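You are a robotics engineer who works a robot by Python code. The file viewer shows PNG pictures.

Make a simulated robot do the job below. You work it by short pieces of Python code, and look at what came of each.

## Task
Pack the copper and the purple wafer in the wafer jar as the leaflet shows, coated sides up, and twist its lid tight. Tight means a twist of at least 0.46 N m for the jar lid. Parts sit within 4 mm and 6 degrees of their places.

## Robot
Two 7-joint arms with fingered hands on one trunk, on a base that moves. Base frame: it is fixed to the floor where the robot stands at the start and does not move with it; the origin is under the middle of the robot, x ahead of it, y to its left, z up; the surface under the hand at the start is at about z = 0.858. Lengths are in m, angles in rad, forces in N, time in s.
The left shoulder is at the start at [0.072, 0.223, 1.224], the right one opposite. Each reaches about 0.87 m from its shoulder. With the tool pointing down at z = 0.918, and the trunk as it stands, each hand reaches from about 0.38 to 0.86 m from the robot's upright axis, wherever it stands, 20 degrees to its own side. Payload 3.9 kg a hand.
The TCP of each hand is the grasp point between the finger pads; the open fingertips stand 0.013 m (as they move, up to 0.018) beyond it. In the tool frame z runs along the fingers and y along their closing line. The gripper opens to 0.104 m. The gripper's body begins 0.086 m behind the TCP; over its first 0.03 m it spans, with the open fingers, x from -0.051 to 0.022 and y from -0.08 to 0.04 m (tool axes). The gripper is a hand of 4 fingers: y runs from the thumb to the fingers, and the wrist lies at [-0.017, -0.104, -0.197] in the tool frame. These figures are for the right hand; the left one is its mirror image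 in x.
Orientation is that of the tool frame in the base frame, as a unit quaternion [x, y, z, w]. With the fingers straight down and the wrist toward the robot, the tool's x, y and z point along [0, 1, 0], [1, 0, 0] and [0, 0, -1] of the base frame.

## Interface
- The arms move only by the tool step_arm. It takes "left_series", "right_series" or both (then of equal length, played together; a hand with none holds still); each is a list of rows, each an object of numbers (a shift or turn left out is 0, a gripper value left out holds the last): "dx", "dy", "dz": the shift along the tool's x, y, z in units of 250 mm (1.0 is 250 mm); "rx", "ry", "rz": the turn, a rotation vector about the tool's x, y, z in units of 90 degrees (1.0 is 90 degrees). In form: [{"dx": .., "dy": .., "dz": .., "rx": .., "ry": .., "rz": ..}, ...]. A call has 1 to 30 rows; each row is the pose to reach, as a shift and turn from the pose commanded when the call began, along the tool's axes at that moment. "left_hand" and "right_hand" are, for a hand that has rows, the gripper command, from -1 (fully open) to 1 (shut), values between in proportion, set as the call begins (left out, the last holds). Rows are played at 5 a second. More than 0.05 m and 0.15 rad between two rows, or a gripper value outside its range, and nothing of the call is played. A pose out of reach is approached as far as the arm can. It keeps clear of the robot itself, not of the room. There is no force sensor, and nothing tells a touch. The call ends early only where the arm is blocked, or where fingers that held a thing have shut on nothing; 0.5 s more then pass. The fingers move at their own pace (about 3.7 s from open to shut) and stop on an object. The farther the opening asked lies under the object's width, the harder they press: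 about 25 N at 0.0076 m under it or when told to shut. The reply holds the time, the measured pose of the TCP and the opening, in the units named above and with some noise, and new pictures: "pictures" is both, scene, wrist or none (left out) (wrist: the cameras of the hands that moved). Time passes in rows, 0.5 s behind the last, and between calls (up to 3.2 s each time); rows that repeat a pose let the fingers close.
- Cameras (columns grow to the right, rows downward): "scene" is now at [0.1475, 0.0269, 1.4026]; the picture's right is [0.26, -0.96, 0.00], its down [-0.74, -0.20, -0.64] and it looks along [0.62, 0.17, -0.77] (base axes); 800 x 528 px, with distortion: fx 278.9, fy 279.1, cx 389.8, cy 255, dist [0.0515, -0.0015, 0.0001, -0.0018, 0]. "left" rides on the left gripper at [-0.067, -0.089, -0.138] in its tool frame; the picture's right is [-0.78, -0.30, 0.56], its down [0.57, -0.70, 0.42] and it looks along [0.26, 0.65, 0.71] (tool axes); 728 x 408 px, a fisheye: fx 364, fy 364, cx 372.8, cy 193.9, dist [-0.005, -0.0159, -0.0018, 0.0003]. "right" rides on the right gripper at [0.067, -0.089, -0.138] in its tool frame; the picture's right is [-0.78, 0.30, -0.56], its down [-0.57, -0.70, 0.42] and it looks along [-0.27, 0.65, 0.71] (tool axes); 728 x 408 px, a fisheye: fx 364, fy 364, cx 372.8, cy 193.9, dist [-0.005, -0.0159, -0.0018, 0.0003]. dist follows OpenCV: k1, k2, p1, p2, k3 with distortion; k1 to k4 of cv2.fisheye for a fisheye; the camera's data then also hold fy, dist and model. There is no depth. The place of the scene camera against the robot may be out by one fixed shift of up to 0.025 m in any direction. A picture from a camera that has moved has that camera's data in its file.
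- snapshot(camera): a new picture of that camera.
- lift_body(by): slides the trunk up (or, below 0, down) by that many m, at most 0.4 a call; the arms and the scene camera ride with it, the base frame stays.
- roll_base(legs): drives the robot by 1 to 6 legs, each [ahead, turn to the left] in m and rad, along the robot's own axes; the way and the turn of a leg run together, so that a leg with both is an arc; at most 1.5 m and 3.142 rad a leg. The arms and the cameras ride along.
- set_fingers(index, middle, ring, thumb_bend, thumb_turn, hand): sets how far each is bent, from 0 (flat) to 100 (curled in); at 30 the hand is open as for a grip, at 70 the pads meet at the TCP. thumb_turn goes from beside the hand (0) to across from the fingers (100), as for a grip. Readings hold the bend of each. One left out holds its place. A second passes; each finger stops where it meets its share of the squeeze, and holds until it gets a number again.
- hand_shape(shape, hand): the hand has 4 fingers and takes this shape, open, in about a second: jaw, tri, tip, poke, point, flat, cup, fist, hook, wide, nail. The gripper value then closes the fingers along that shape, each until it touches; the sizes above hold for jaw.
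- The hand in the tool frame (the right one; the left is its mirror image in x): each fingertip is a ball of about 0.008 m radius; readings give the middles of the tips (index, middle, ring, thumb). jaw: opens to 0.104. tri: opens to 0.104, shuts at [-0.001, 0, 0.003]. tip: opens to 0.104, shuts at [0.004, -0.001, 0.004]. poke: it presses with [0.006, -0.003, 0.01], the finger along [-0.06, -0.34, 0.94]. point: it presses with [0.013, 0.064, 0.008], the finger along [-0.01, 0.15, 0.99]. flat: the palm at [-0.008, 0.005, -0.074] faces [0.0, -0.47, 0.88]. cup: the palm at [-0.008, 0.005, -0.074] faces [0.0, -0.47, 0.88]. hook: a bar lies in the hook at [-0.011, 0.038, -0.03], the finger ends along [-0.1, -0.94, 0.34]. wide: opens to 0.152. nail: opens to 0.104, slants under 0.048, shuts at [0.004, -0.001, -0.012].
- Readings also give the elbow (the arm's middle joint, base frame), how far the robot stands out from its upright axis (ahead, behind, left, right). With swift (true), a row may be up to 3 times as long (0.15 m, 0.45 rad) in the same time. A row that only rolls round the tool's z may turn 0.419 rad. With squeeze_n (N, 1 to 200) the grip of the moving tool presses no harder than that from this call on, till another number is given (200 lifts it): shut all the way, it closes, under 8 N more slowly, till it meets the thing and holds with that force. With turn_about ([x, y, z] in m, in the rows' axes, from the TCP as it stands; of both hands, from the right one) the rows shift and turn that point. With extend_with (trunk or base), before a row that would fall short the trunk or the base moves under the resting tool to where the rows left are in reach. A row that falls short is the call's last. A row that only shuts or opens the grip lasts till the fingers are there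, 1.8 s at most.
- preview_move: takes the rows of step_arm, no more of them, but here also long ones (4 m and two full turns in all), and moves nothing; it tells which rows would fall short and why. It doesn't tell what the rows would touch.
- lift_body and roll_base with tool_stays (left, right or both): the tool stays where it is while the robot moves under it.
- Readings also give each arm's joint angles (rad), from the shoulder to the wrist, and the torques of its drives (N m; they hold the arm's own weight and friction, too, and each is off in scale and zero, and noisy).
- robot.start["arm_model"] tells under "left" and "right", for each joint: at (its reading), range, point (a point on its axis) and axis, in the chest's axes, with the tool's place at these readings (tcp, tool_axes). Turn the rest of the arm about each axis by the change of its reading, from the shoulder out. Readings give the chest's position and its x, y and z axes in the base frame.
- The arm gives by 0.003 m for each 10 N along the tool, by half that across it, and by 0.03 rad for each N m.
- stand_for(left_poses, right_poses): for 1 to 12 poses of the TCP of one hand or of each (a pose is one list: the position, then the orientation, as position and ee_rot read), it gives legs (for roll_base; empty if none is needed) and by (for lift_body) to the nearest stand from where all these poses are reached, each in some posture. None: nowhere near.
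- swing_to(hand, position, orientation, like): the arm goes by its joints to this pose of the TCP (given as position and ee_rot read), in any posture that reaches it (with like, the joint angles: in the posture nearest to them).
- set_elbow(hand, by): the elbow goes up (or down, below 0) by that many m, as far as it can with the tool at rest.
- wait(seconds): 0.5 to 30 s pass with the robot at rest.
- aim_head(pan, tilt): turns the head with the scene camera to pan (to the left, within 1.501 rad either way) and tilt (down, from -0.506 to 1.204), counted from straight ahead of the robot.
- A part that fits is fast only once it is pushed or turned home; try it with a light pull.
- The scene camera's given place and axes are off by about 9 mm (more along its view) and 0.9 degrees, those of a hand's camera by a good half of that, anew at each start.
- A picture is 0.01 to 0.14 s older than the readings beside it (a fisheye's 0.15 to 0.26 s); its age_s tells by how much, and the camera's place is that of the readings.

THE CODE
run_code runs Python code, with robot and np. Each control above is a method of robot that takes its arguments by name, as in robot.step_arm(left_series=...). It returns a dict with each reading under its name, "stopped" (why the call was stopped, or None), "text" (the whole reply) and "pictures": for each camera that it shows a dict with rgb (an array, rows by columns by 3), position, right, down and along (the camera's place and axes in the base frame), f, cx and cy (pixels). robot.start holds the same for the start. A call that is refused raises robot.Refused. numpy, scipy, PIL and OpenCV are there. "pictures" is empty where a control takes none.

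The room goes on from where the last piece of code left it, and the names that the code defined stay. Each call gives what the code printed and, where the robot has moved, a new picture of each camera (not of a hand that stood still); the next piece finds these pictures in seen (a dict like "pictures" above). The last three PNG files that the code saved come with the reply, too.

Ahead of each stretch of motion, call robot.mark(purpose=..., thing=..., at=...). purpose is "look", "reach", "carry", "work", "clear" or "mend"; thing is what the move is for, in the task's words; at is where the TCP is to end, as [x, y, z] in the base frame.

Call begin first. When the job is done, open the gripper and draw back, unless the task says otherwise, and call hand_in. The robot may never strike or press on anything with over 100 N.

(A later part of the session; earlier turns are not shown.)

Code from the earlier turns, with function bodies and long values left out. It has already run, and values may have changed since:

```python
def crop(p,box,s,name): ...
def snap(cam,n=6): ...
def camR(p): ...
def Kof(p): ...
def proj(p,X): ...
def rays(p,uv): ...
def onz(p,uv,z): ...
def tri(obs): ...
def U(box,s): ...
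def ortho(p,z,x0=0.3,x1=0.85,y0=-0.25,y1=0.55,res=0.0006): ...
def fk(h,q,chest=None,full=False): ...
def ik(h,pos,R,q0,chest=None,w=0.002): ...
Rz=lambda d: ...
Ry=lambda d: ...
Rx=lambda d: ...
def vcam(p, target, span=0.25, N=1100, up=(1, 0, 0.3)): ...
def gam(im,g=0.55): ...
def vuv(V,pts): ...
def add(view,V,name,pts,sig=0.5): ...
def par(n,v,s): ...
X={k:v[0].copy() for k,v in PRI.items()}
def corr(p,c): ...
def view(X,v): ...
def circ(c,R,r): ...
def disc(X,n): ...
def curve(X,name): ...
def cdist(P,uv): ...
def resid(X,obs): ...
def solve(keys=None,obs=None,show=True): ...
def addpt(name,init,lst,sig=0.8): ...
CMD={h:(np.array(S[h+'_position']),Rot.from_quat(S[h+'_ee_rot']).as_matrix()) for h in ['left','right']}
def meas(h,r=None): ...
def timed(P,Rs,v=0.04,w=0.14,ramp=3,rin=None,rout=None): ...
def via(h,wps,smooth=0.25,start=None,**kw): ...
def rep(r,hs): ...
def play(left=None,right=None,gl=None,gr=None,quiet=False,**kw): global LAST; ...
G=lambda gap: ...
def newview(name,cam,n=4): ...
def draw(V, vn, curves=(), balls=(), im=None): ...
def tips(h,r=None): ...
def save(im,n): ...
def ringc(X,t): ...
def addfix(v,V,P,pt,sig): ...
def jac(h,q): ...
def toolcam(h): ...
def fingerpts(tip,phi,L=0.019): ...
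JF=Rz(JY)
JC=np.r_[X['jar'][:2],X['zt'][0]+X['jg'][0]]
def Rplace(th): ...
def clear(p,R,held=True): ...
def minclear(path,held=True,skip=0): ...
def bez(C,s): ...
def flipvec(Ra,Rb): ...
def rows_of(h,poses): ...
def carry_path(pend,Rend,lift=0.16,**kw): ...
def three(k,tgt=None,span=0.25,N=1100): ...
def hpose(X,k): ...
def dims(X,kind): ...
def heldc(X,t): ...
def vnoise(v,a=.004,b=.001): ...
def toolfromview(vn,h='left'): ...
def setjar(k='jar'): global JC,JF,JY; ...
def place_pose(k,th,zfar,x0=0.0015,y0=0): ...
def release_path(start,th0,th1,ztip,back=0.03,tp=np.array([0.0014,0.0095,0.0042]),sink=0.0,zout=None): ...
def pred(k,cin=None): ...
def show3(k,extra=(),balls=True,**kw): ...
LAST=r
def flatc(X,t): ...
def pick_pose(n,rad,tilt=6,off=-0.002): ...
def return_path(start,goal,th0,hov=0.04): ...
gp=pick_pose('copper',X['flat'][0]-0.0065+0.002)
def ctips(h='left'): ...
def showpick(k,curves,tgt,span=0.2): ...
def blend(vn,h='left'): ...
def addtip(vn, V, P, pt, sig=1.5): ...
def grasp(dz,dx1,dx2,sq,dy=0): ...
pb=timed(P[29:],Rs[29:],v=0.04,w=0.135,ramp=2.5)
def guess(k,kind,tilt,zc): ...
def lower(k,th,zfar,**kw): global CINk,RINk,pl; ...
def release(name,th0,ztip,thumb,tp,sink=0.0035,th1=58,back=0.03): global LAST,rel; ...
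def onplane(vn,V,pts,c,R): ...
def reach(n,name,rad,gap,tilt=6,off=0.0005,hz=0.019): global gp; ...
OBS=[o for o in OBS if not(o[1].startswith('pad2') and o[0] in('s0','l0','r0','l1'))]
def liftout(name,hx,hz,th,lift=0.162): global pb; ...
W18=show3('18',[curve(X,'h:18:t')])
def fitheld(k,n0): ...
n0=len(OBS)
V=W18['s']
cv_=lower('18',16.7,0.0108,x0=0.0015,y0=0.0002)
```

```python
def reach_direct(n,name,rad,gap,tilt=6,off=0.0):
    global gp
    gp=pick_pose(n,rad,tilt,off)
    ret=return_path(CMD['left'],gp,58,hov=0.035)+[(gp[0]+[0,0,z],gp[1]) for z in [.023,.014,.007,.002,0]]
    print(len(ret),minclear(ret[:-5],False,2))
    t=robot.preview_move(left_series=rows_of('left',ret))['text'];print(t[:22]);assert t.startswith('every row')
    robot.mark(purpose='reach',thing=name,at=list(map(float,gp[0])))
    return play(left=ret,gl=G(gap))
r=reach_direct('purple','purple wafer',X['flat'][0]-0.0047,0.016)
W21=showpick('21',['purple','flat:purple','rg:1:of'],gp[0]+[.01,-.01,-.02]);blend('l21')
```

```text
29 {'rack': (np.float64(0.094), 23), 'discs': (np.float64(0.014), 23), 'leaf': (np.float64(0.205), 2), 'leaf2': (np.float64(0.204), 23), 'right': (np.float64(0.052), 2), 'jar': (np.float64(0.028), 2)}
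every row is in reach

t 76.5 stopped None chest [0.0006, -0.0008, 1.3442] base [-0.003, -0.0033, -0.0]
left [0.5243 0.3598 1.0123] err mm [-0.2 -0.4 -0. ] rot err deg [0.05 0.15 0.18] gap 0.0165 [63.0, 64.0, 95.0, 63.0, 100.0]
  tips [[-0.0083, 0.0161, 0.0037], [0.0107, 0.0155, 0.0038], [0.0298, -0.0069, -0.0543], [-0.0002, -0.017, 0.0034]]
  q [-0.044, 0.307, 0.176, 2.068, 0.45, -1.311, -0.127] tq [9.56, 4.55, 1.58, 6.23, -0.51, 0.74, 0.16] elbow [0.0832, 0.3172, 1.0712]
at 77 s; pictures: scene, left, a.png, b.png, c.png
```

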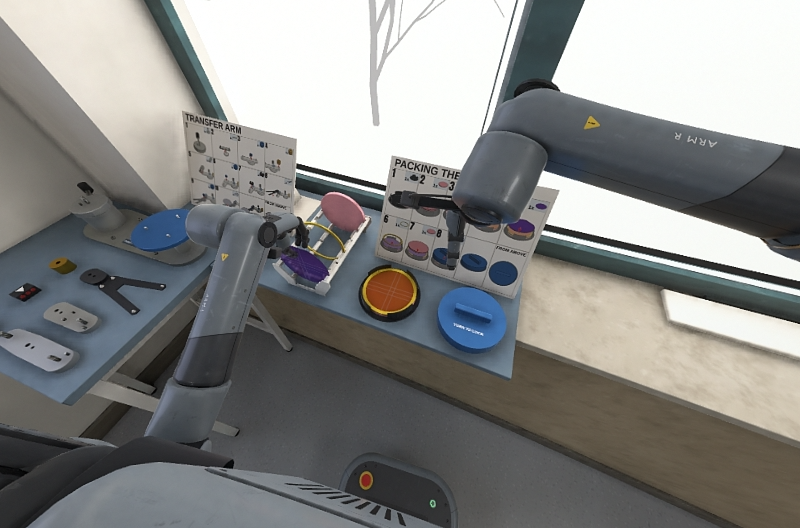

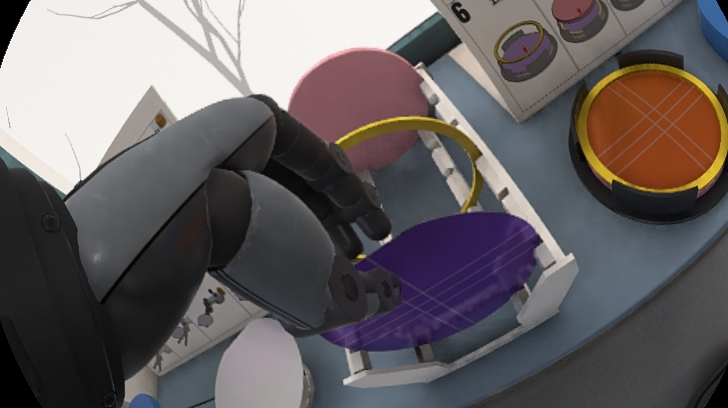

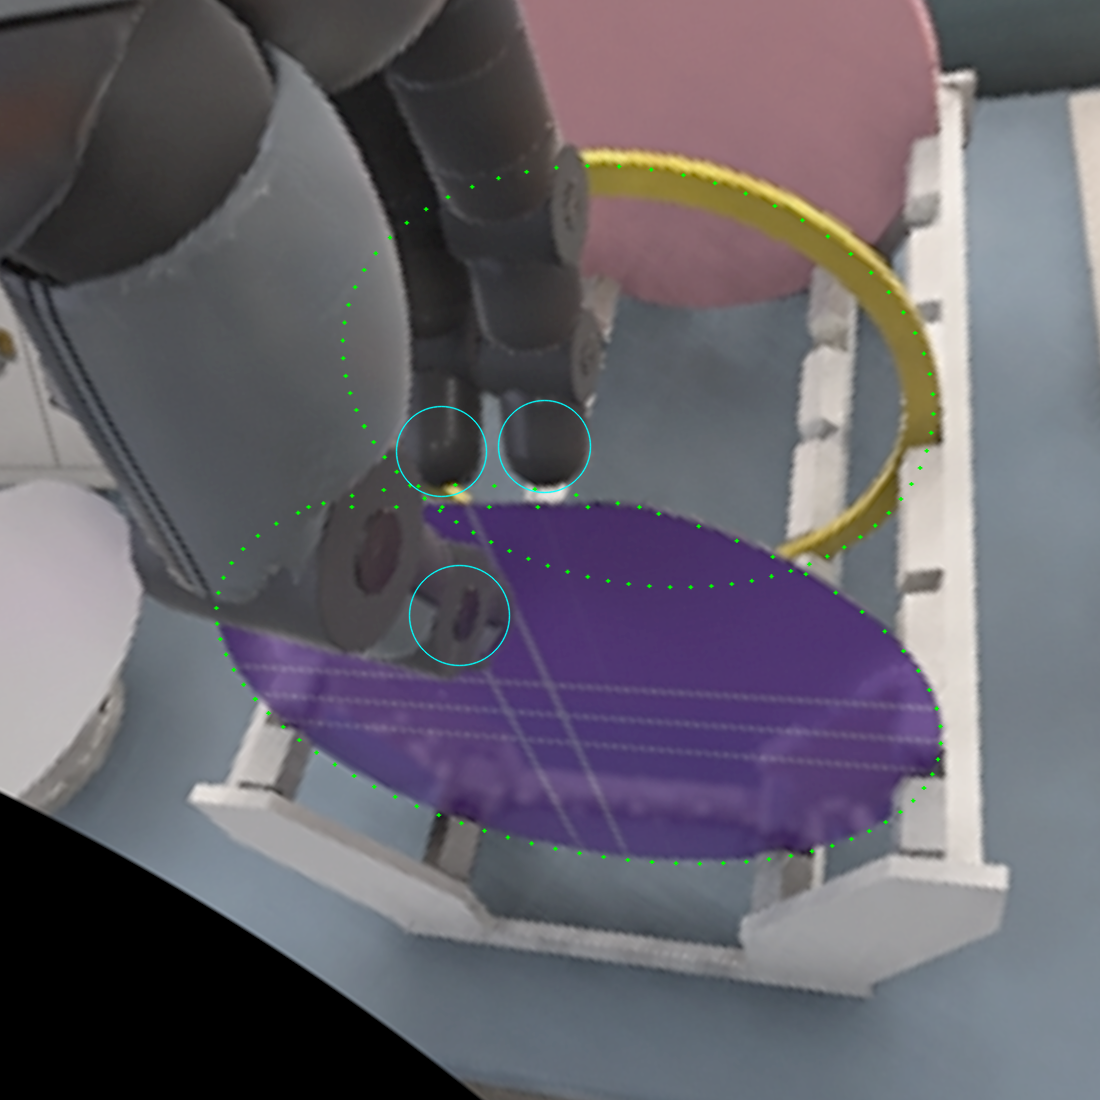

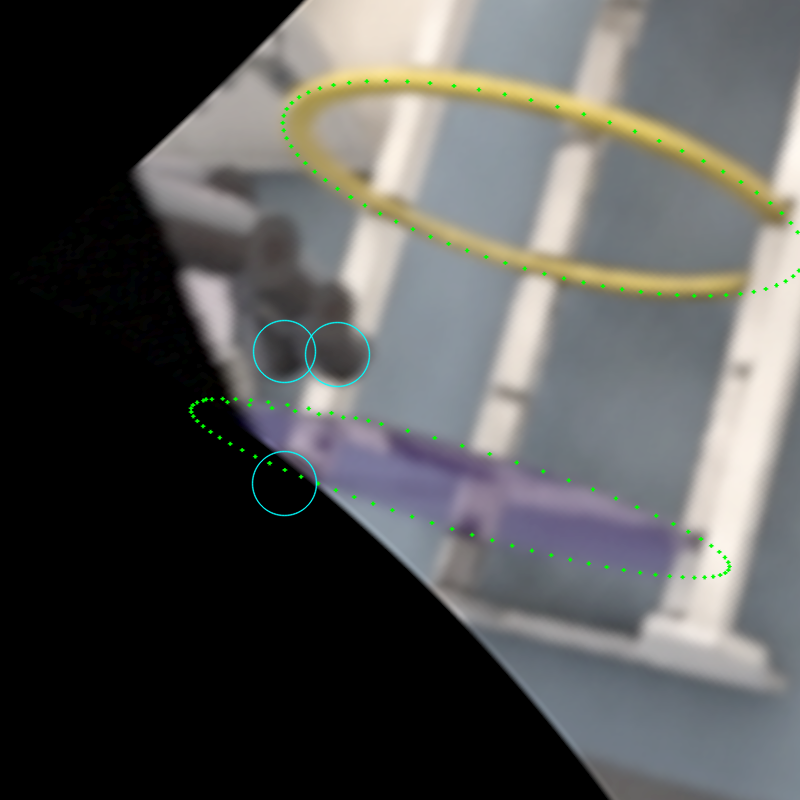

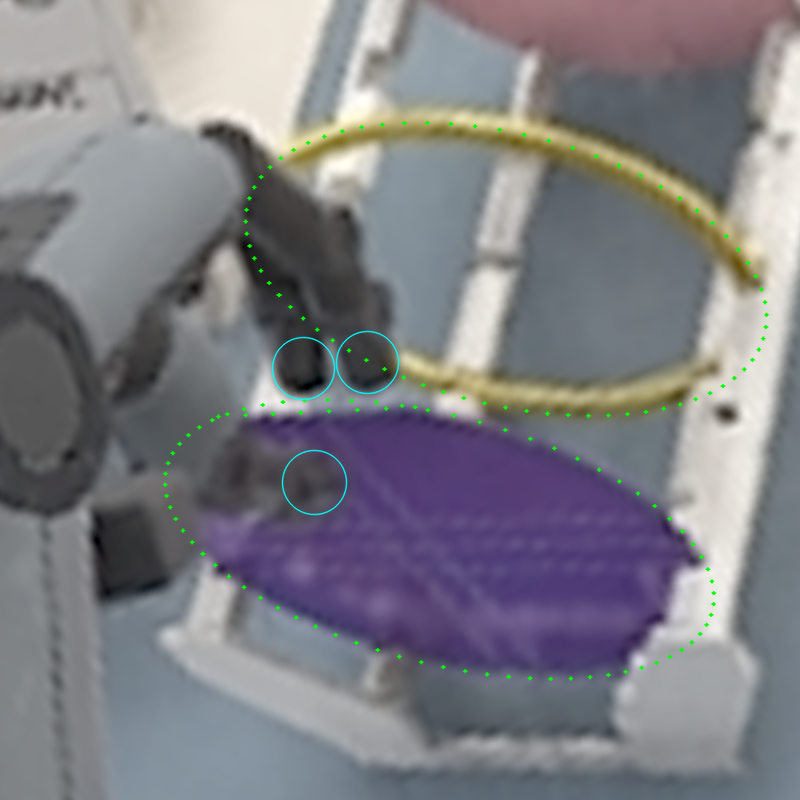

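```python
r=play(left=[CMD['left']],gl=1,squeeze_n=12)
r=liftout('purple wafer',-0.068,0.074,13)
```

```text
t 77.8 stopped None chest [0.0006, -0.0008, 1.3442] base [-0.003, -0.0033, -0.0]
left [0.5243 0.3598 1.0125] err mm [-0.2 -0.4  0.2] rot err deg [0.05 0.15 0.18] gap 0.0 [70.0, 71.0, 96.0, 69.0, 100.0]
  tips [[-0.0071, 0.005, 0.0035], [0.0115, 0.0047, 0.0042], [0.0301, -0.0064, -0.055], [-0.0003, -0.0082, 0.0012]]
  q [-0.042, 0.307, 0.176, 2.068, 0.45, -1.312, -0.127] tq [9.79, 4.77, 1.9, 6.01, -0.47, 0.8, 0.11] elbow [0.0832, 0.3172, 1.0712]
10 26 {'rack': (np.float64(0.042), 22), 'discs': (np.float64(0.013), 15), 'leaf': (np.float64(0.042), 25), 'leaf2': (np.float64(0.191), 7), 'right': (np.float64(0.086), 17), 'jar': (np.float64(0.005), 25)}
t 80.2 stopped None chest [0.0007, -0.0009, 1.344] base [-0.003, -0.0033, -0.0]
left [0.5232 0.3607 1.1753] err mm [-1.3  0.5  1. ] rot err deg [ 0.04 -0.02  0.18] gap 0.0 [70.0, 71.0, 100.0, 69.0, 100.0]
  tips [[-0.0071, 0.005, 0.0035], [0.0113, 0.0039, 0.0022], [0.0297, -0.0055, -0.0638], [-0.0003, -0.0082, 0.0012]]
  q [0.232, 0.457, 0.291, 2.218, 0.588, -1.74, 0.033] tq [12.18, 6.3, 1.85, 4.22, -0.33, 0.75, 0.14] elbow [0.1675, 0.3538, 1.1017]
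at 80 s; pictures: scene, left
```

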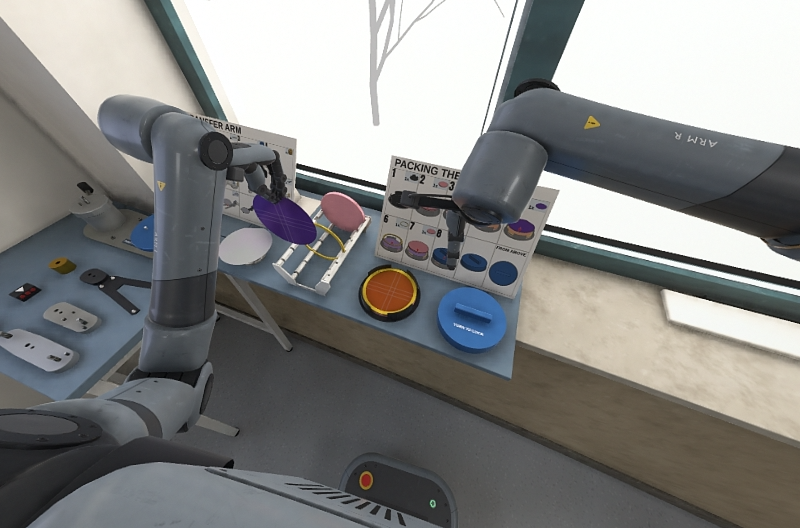

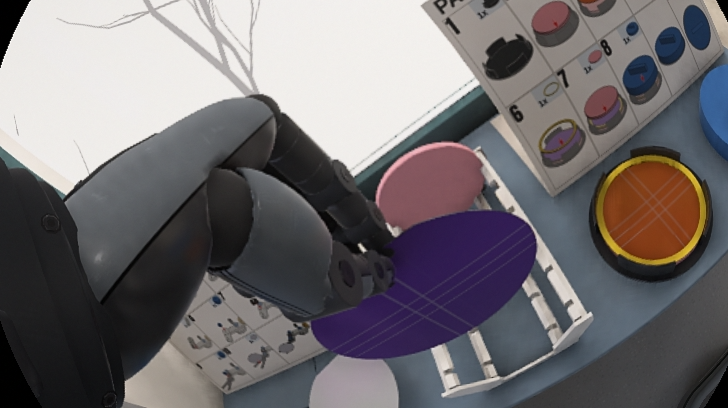

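```python
r=play(left=pb)
guess('22','wafer',2,0.0645)
W22=show3('22',[curve(X,'h:22:t')]);blend('l22')
```

```text
t 85.9 stopped None chest [0.0006, -0.001, 1.3442] base [-0.003, -0.0033, -0.0]
left [0.4749 0.1401 0.9368] err mm [-0.9 -0.1 -0.4] rot err deg [-0.08  0.29 -0.2 ] gap 0.0 [71.0, 71.0, 100.0, 69.0, 100.0]
  tips [[-0.0077, 0.0038, 0.0045], [0.0113, 0.0039, 0.0022], [0.0297, -0.0055, -0.0638], [-0.0003, -0.0082, 0.0012]]
  q [-0.098, 0.679, -0.874, 2.101, -0.236, -1.059, -2.136] tq [6.46, 2.19, 2.72, 6.28, -0.96, 0.3, -0.04] elbow [0.0596, 0.3834, 1.1057]
at 86 s; pictures: scene, left, a.png, b.png, c.png
```

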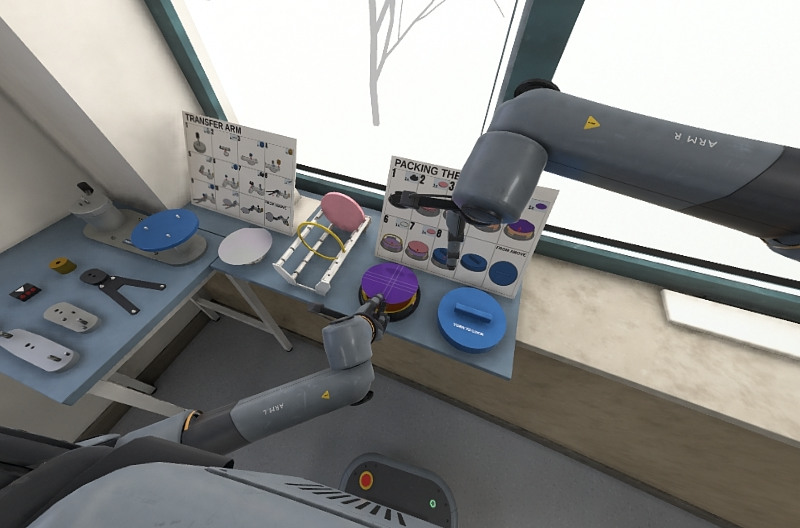

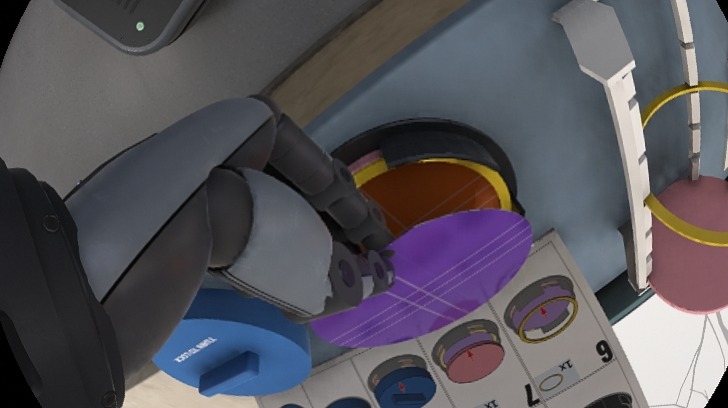

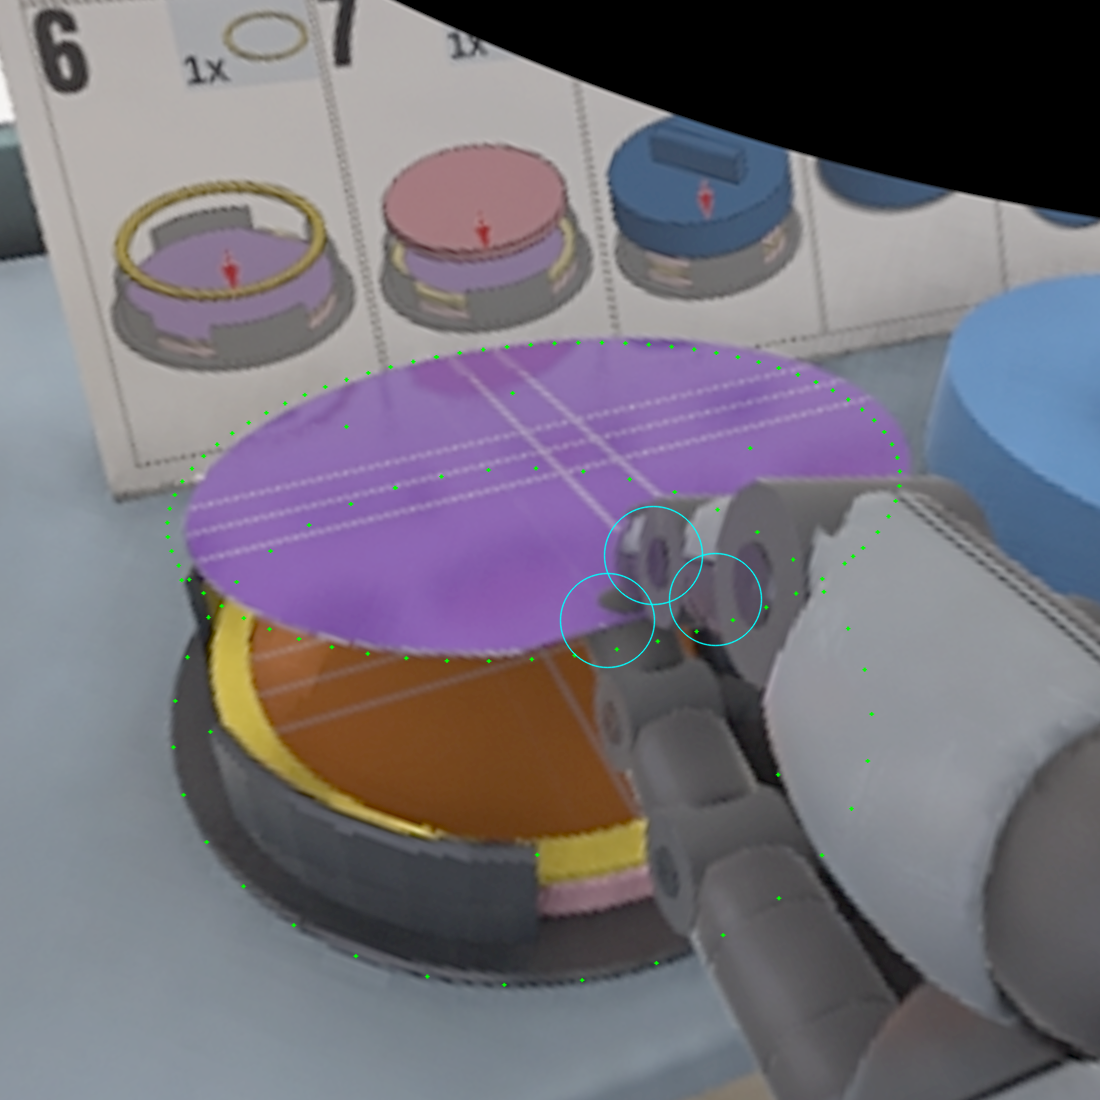

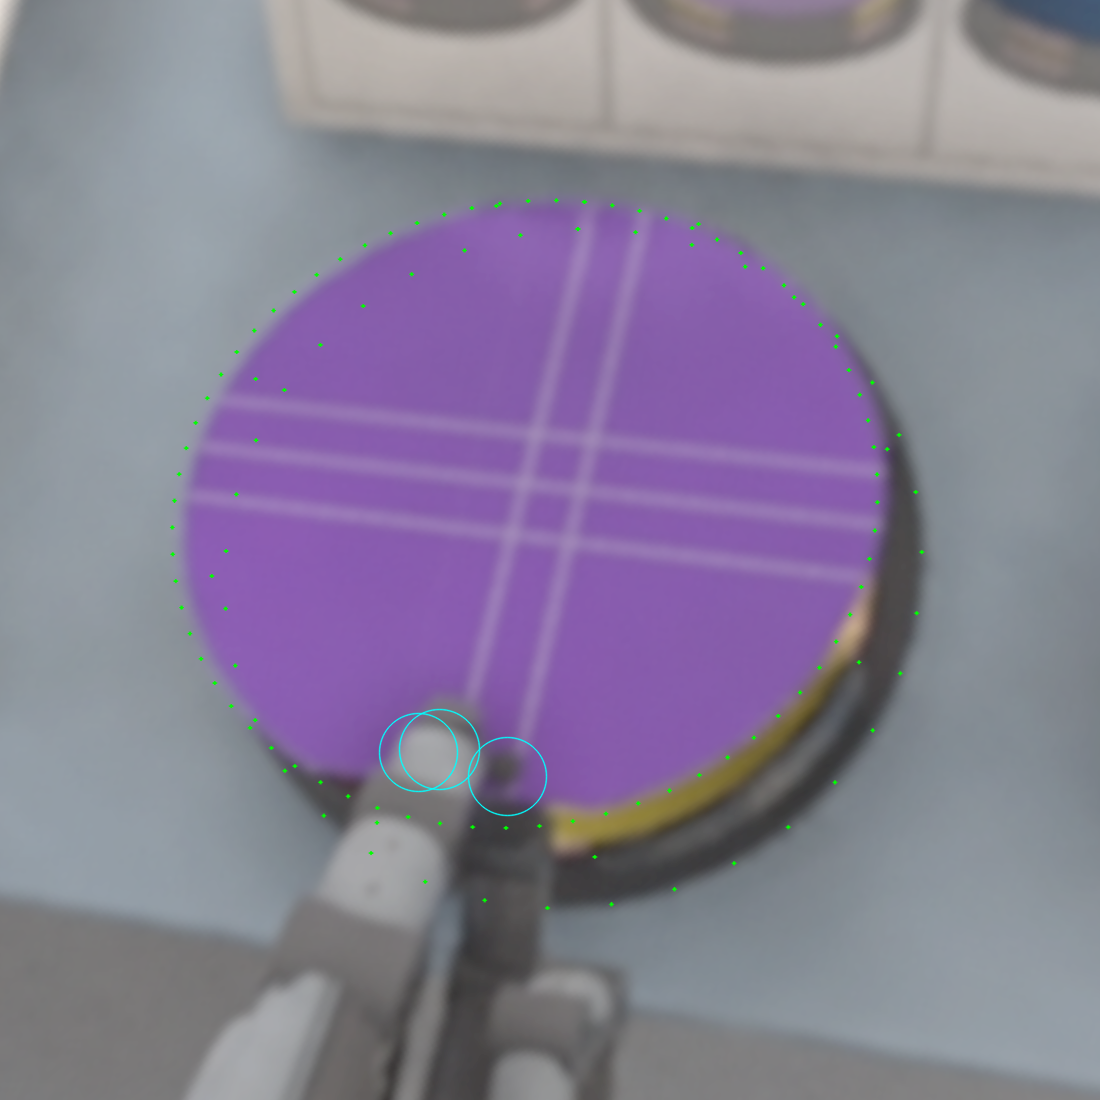

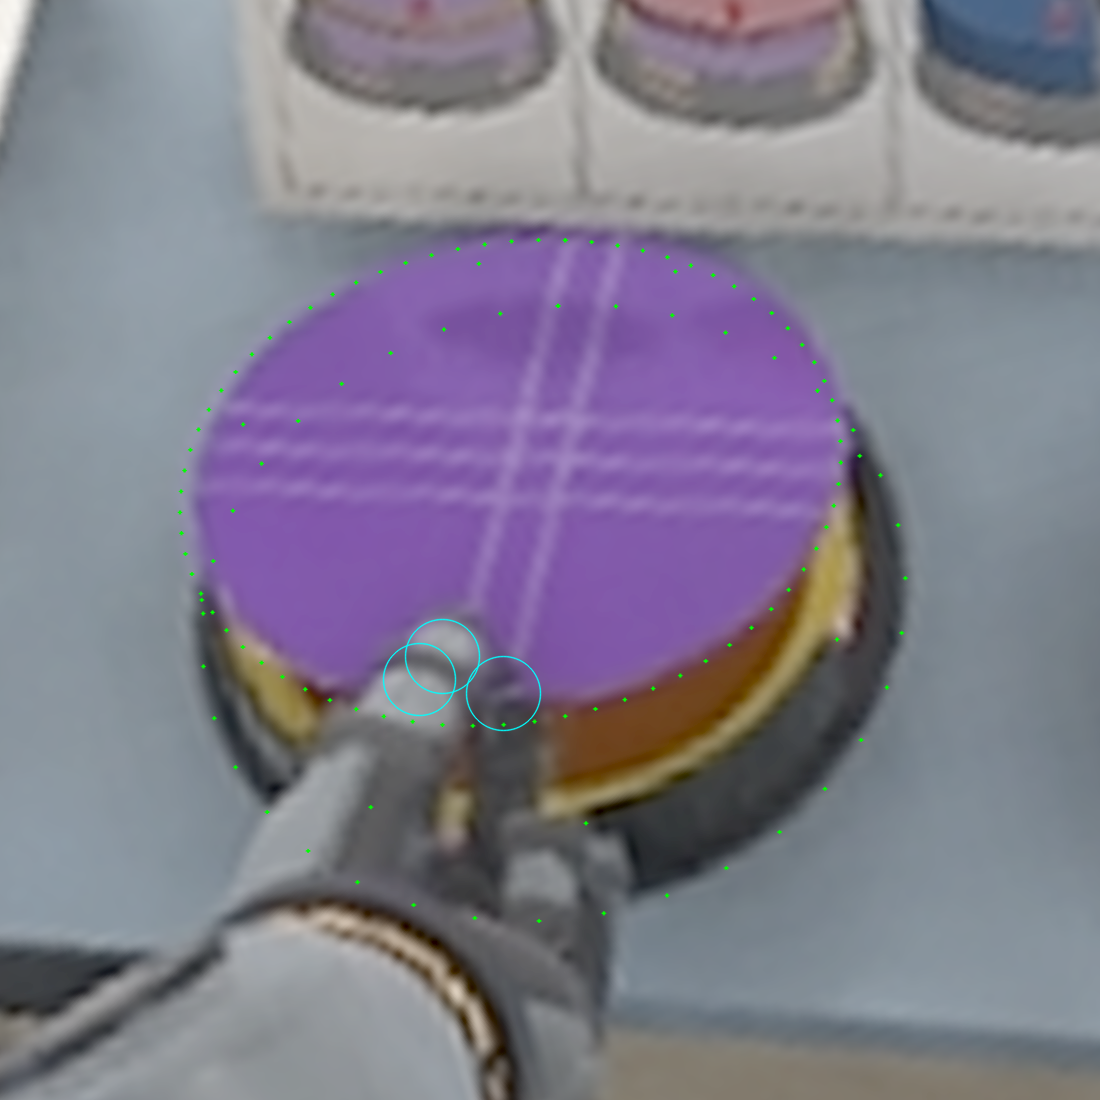

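```python
n0=len(OBS);V=W22['l']
add('l22',V,'h:22:t',[(185,530),(215,465),(295,405),(400,366),(520,343),(650,338),(780,353),(865,392),(912,460),(222,594),(310,635),(420,654),(490,655)])
add('l22',V,'jar:b0',[(220,862),(295,923),(400,966),(520,986),(640,973)],.8)
add('l22',V,'jar:bf',[(185,655),(171,725)],.8);add('l22',V,'jar:it',[(260,765),(320,799),(420,833),(500,842)],.7);add('l22',V,'jar:it:3',[(537,843)])
V=W22['r']
add('r22',V,'h:22:t',[(182,540),(215,410),(290,308),(410,232),(560,203),(700,222),(805,292),(870,395),(886,490),(812,678),(700,772),(215,668),(275,745)],.7)
add('r22',V,'jar:b0',[(570,908),(700,879),(828,787),(905,660)],.7);add('r22',V,'jar:bf',[(923,540),(903,440)],.7)
V=W22['s']
add('s22',V,'h:22:t',[(189,500),(232,385),(320,303),(440,248),(570,229),(700,250),(790,310),(843,410),(812,552),(700,655),(260,648)],.6)
add('s22',V,'jar:b0',[(690,880),(800,802),(878,700)],.6);add('s22',V,'jar:bf',[(905,580),(888,490)],.6)
fitheld('22',n0)
for th in [14,15,16]: pl=place_pose('22',th,0.0145)
```

```text
h22 [ 0.539   0.129   0.9251  0.1986 -0.0305] +- [0.0004 0.0003 0.0005 0.0033 0.0039]
v_l22 [-0.0016  0.0005 -0.004   0.0005 -0.0005  0.0001] +- [0.0021 0.0022 0.0029 0.0005 0.0004 0.0005]
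v_r22 [0.0001 0.0002 0.0003 0.0003 0.0002 0.0002] +- [0.0017 0.0016 0.0018 0.0007 0.0007 0.0008]
v_s22 [-0.0012  0.      0.      0.      0.0003 -0.    ] +- [0.0008 0.0007 0.001  0.0004 0.0005 0.0005]
rms 0.5856509887656789
in jar [-0.0038 -0.0032  0.0618] tilt [11.3772 -1.7501]
[-1.2014 -0.9158  0.1621] in tool [ 0.002  -0.0028  0.0664]
tips in disc [[-0.062   0.0099 -0.0044]
 [-0.0644 -0.0091 -0.005 ]
 [-0.1301 -0.0276  0.006 ]
 [-0.0649  0.0022  0.0074]]
cin [ 0.0032 -0.0026  0.0653] disc normal [0.2142 0.0305 0.9763] tip centre in jar [-0.0601  0.0014  0.0399]
cin [ 0.0032 -0.0026  0.0653] disc normal [0.2313 0.0305 0.9724] tip centre in jar [-0.06    0.0014  0.0422]
cin [ 0.0032 -0.0026  0.0653] disc normal [0.2482 0.0305 0.9682] tip centre in jar [-0.0598  0.0014  0.0445]
at 86 s; pictures: none, as the robot has not moved
```

```python
cv_=lower('22',14.3,0.0145,x0=0.0017,y0=-0.0002)
W23=show3('23',[cv_],tgt=JC+[-.012,0,.015],span=0.23)
```

```text
cin [ 0.0032 -0.0026  0.0653] disc normal [0.2194 0.0305 0.9752] tip centre in jar [-0.0599  0.0012  0.0406]
t 87.4 stopped None chest [0.0006, -0.0009, 1.3442] base [-0.003, -0.0033, -0.0]
left [0.4813 0.1428 0.9089] err mm [-0.6  0.4  0.5] rot err deg [ 0.02  0.09 -0.05] gap 0.0 [71.0, 71.0, 100.0, 69.0, 100.0]
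  tips [[-0.0077, 0.0038, 0.0045], [0.0113, 0.0039, 0.0022], [0.0297, -0.0055, -0.0638], [-0.0003, -0.0082, 0.0012]]
  q [-0.077, 0.663, -0.885, 2.011, -0.222, -1.009, -2.124] tq [7.55, 2.21, 2.69, 5.74, -0.96, 0.39, -0.05] elbow [0.0679, 0.3832, 1.0993]
at 87 s; pictures: scene, left, a.png, b.png, c.png
```

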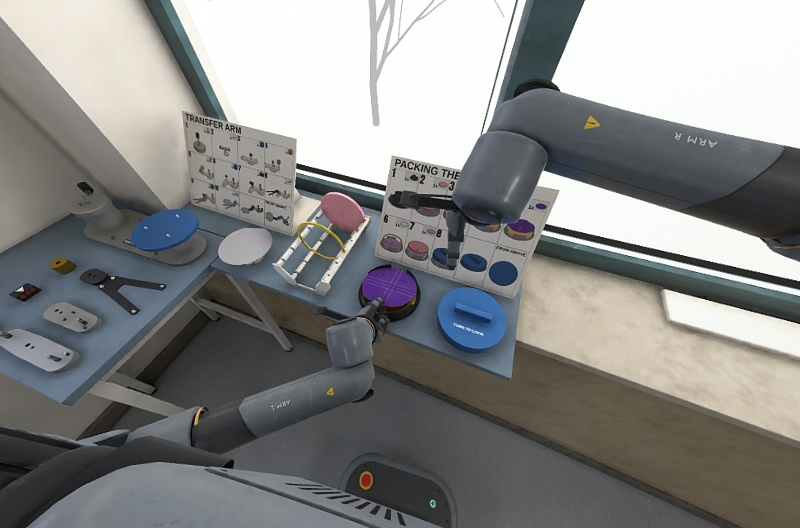

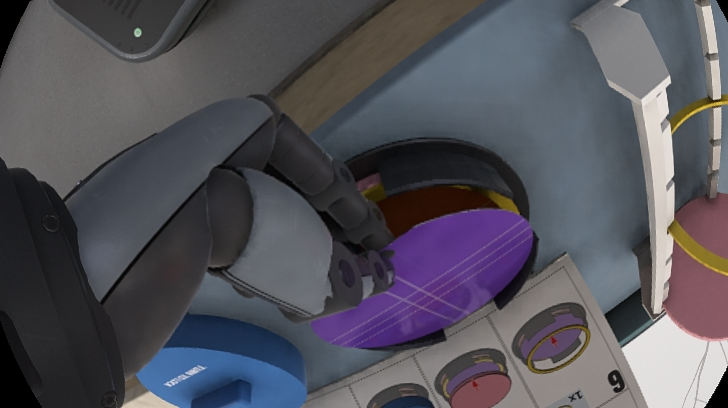

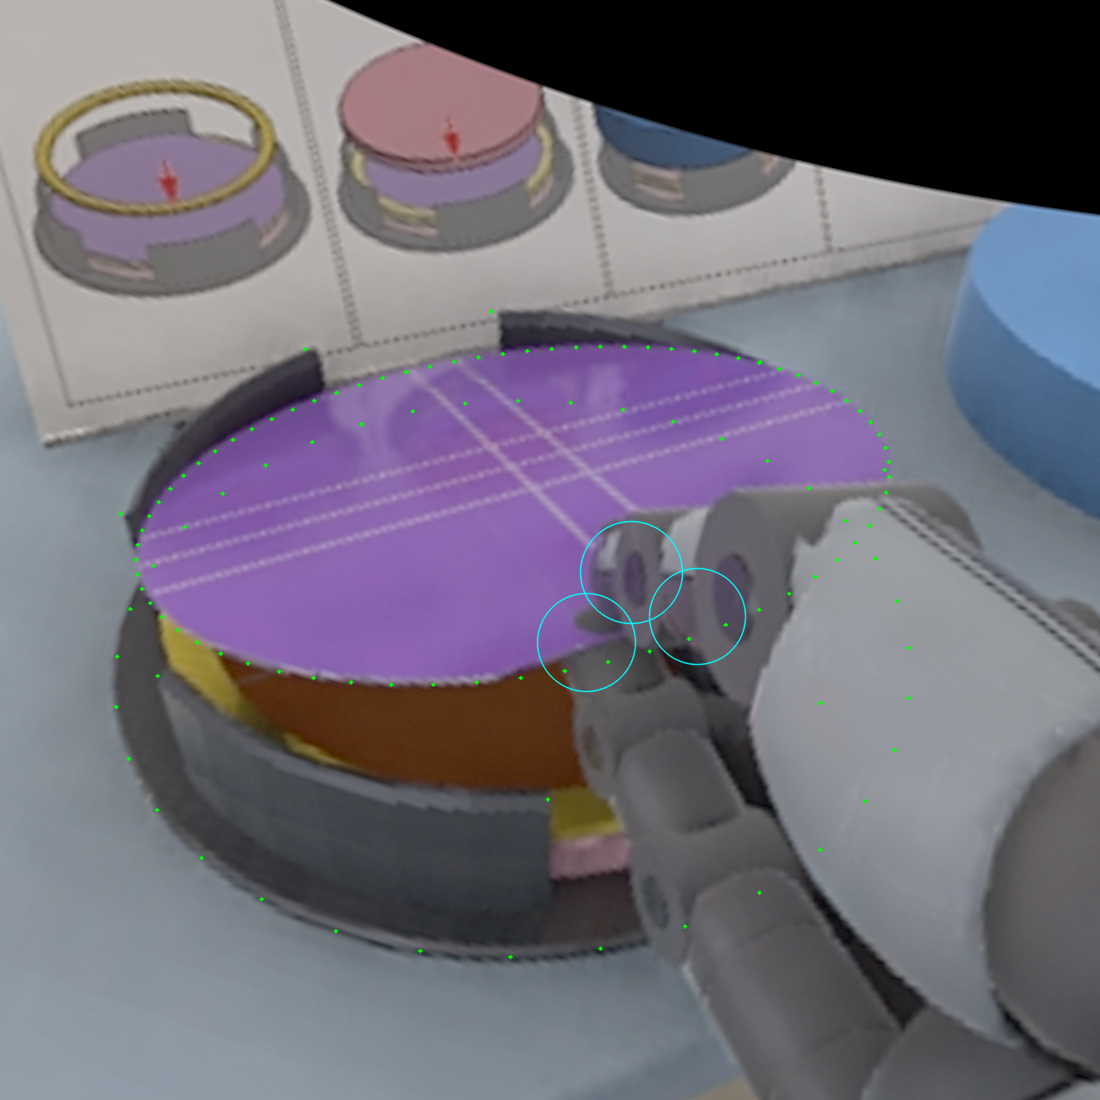

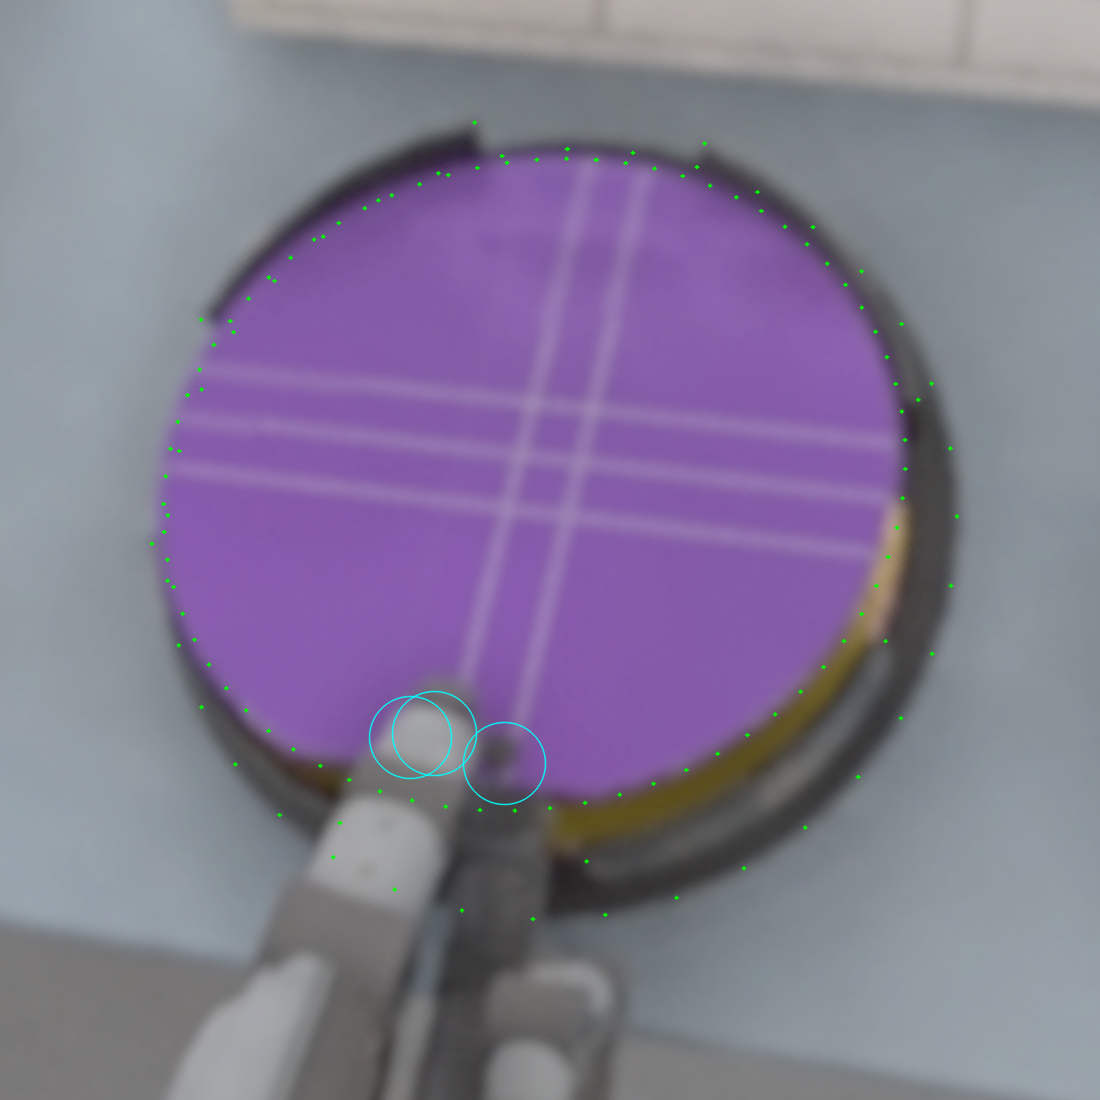

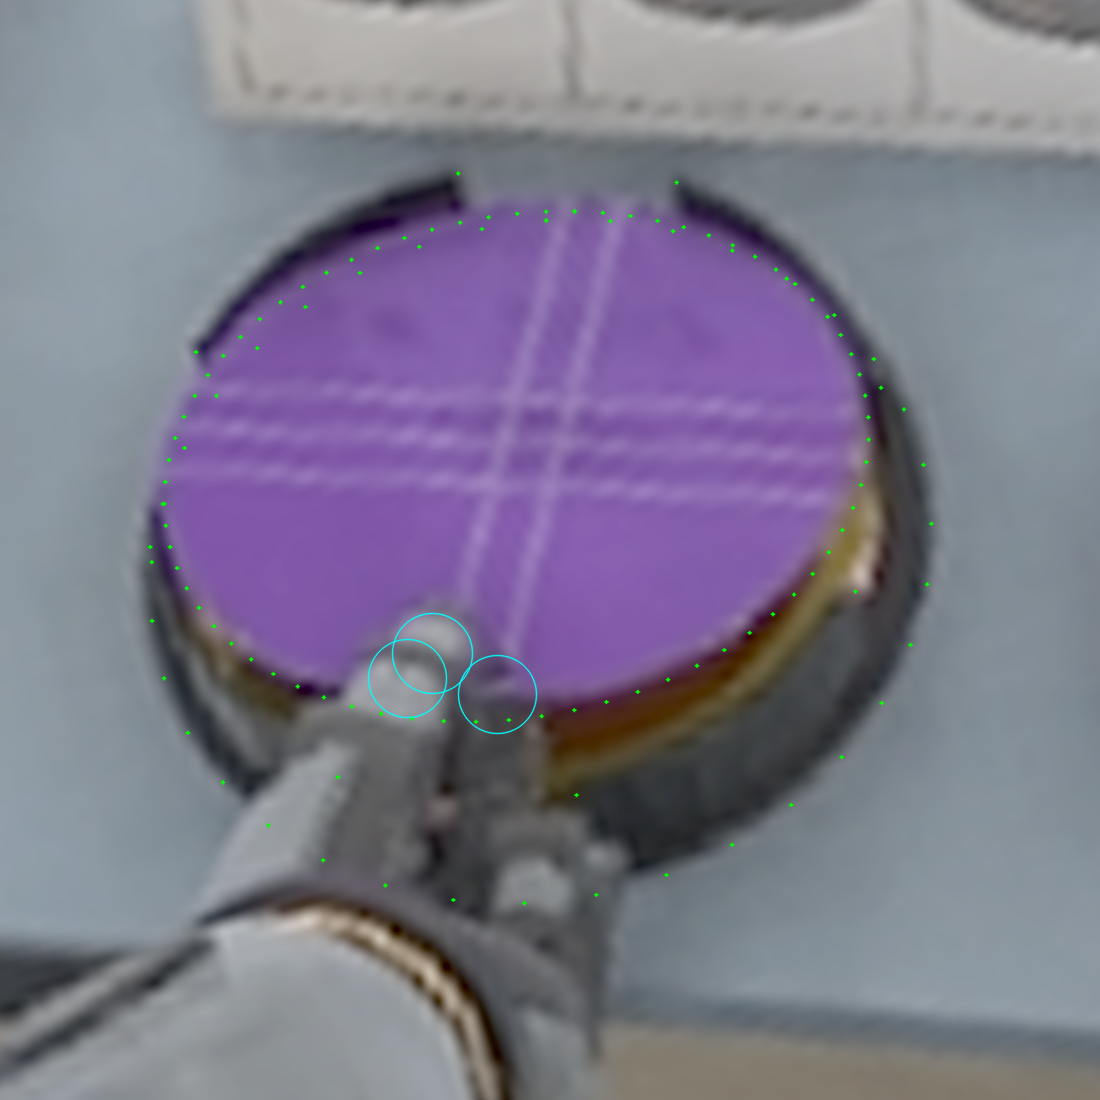

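```python
r=release('purple wafer',14.3,0.0268,51,[0.002,0.0058,0.0035],sink=0.005,back=0.024)
W24=show3('24',[circ(JC+[0,0,.0147],np.eye(3),.075)],tgt=JC+[-.012,0,.015],span=0.23)
```

```text
t 88.7 stopped None chest [0.0006, -0.0009, 1.3442] base [-0.003, -0.0033, -0.0]
left [0.4815 0.1431 0.9091] err mm [-0.4  0.7  0.7] rot err deg [-0.   -0.02 -0.17] gap 0.023 [71.0, 71.0, 100.0, 60.0, 100.0]
  tips [[-0.0075, 0.0039, 0.0037], [0.0113, 0.0039, 0.0022], [0.0297, -0.0055, -0.0638], [0.0038, -0.0324, 0.0028]]
  q [-0.075, 0.663, -0.883, 2.011, -0.222, -1.009, -2.124] tq [6.81, 2.06, 2.52, 5.91, -0.97, 0.32, 0.04] elbow [0.0679, 0.3832, 1.0993]
t 92.3 stopped None chest [0.0005, -0.0009, 1.3442] base [-0.003, -0.0033, -0.0]
left [0.4568 0.1454 0.892 ] err mm [-1.  -0.1  0.9] rot err deg [ 0.01 -0.17 -0.19] gap 0.0243 [71.0, 71.0, 100.0, 60.0, 100.0]
  tips [[-0.0075, 0.0039, 0.0037], [0.0113, 0.0039, 0.0022], [0.0297, -0.0055, -0.0638], [0.004, -0.0329, 0.0028]]
  q [0.253, 0.552, -0.759, 1.932, 0.634, -1.752, -2.353] tq [11.47, 1.94, 3.61, 5.32, -0.59, -0.06, 0.03] elbow [0.1662, 0.3505, 1.0996]
at 92 s; pictures: scene, left, a.png, b.png, c.png
```

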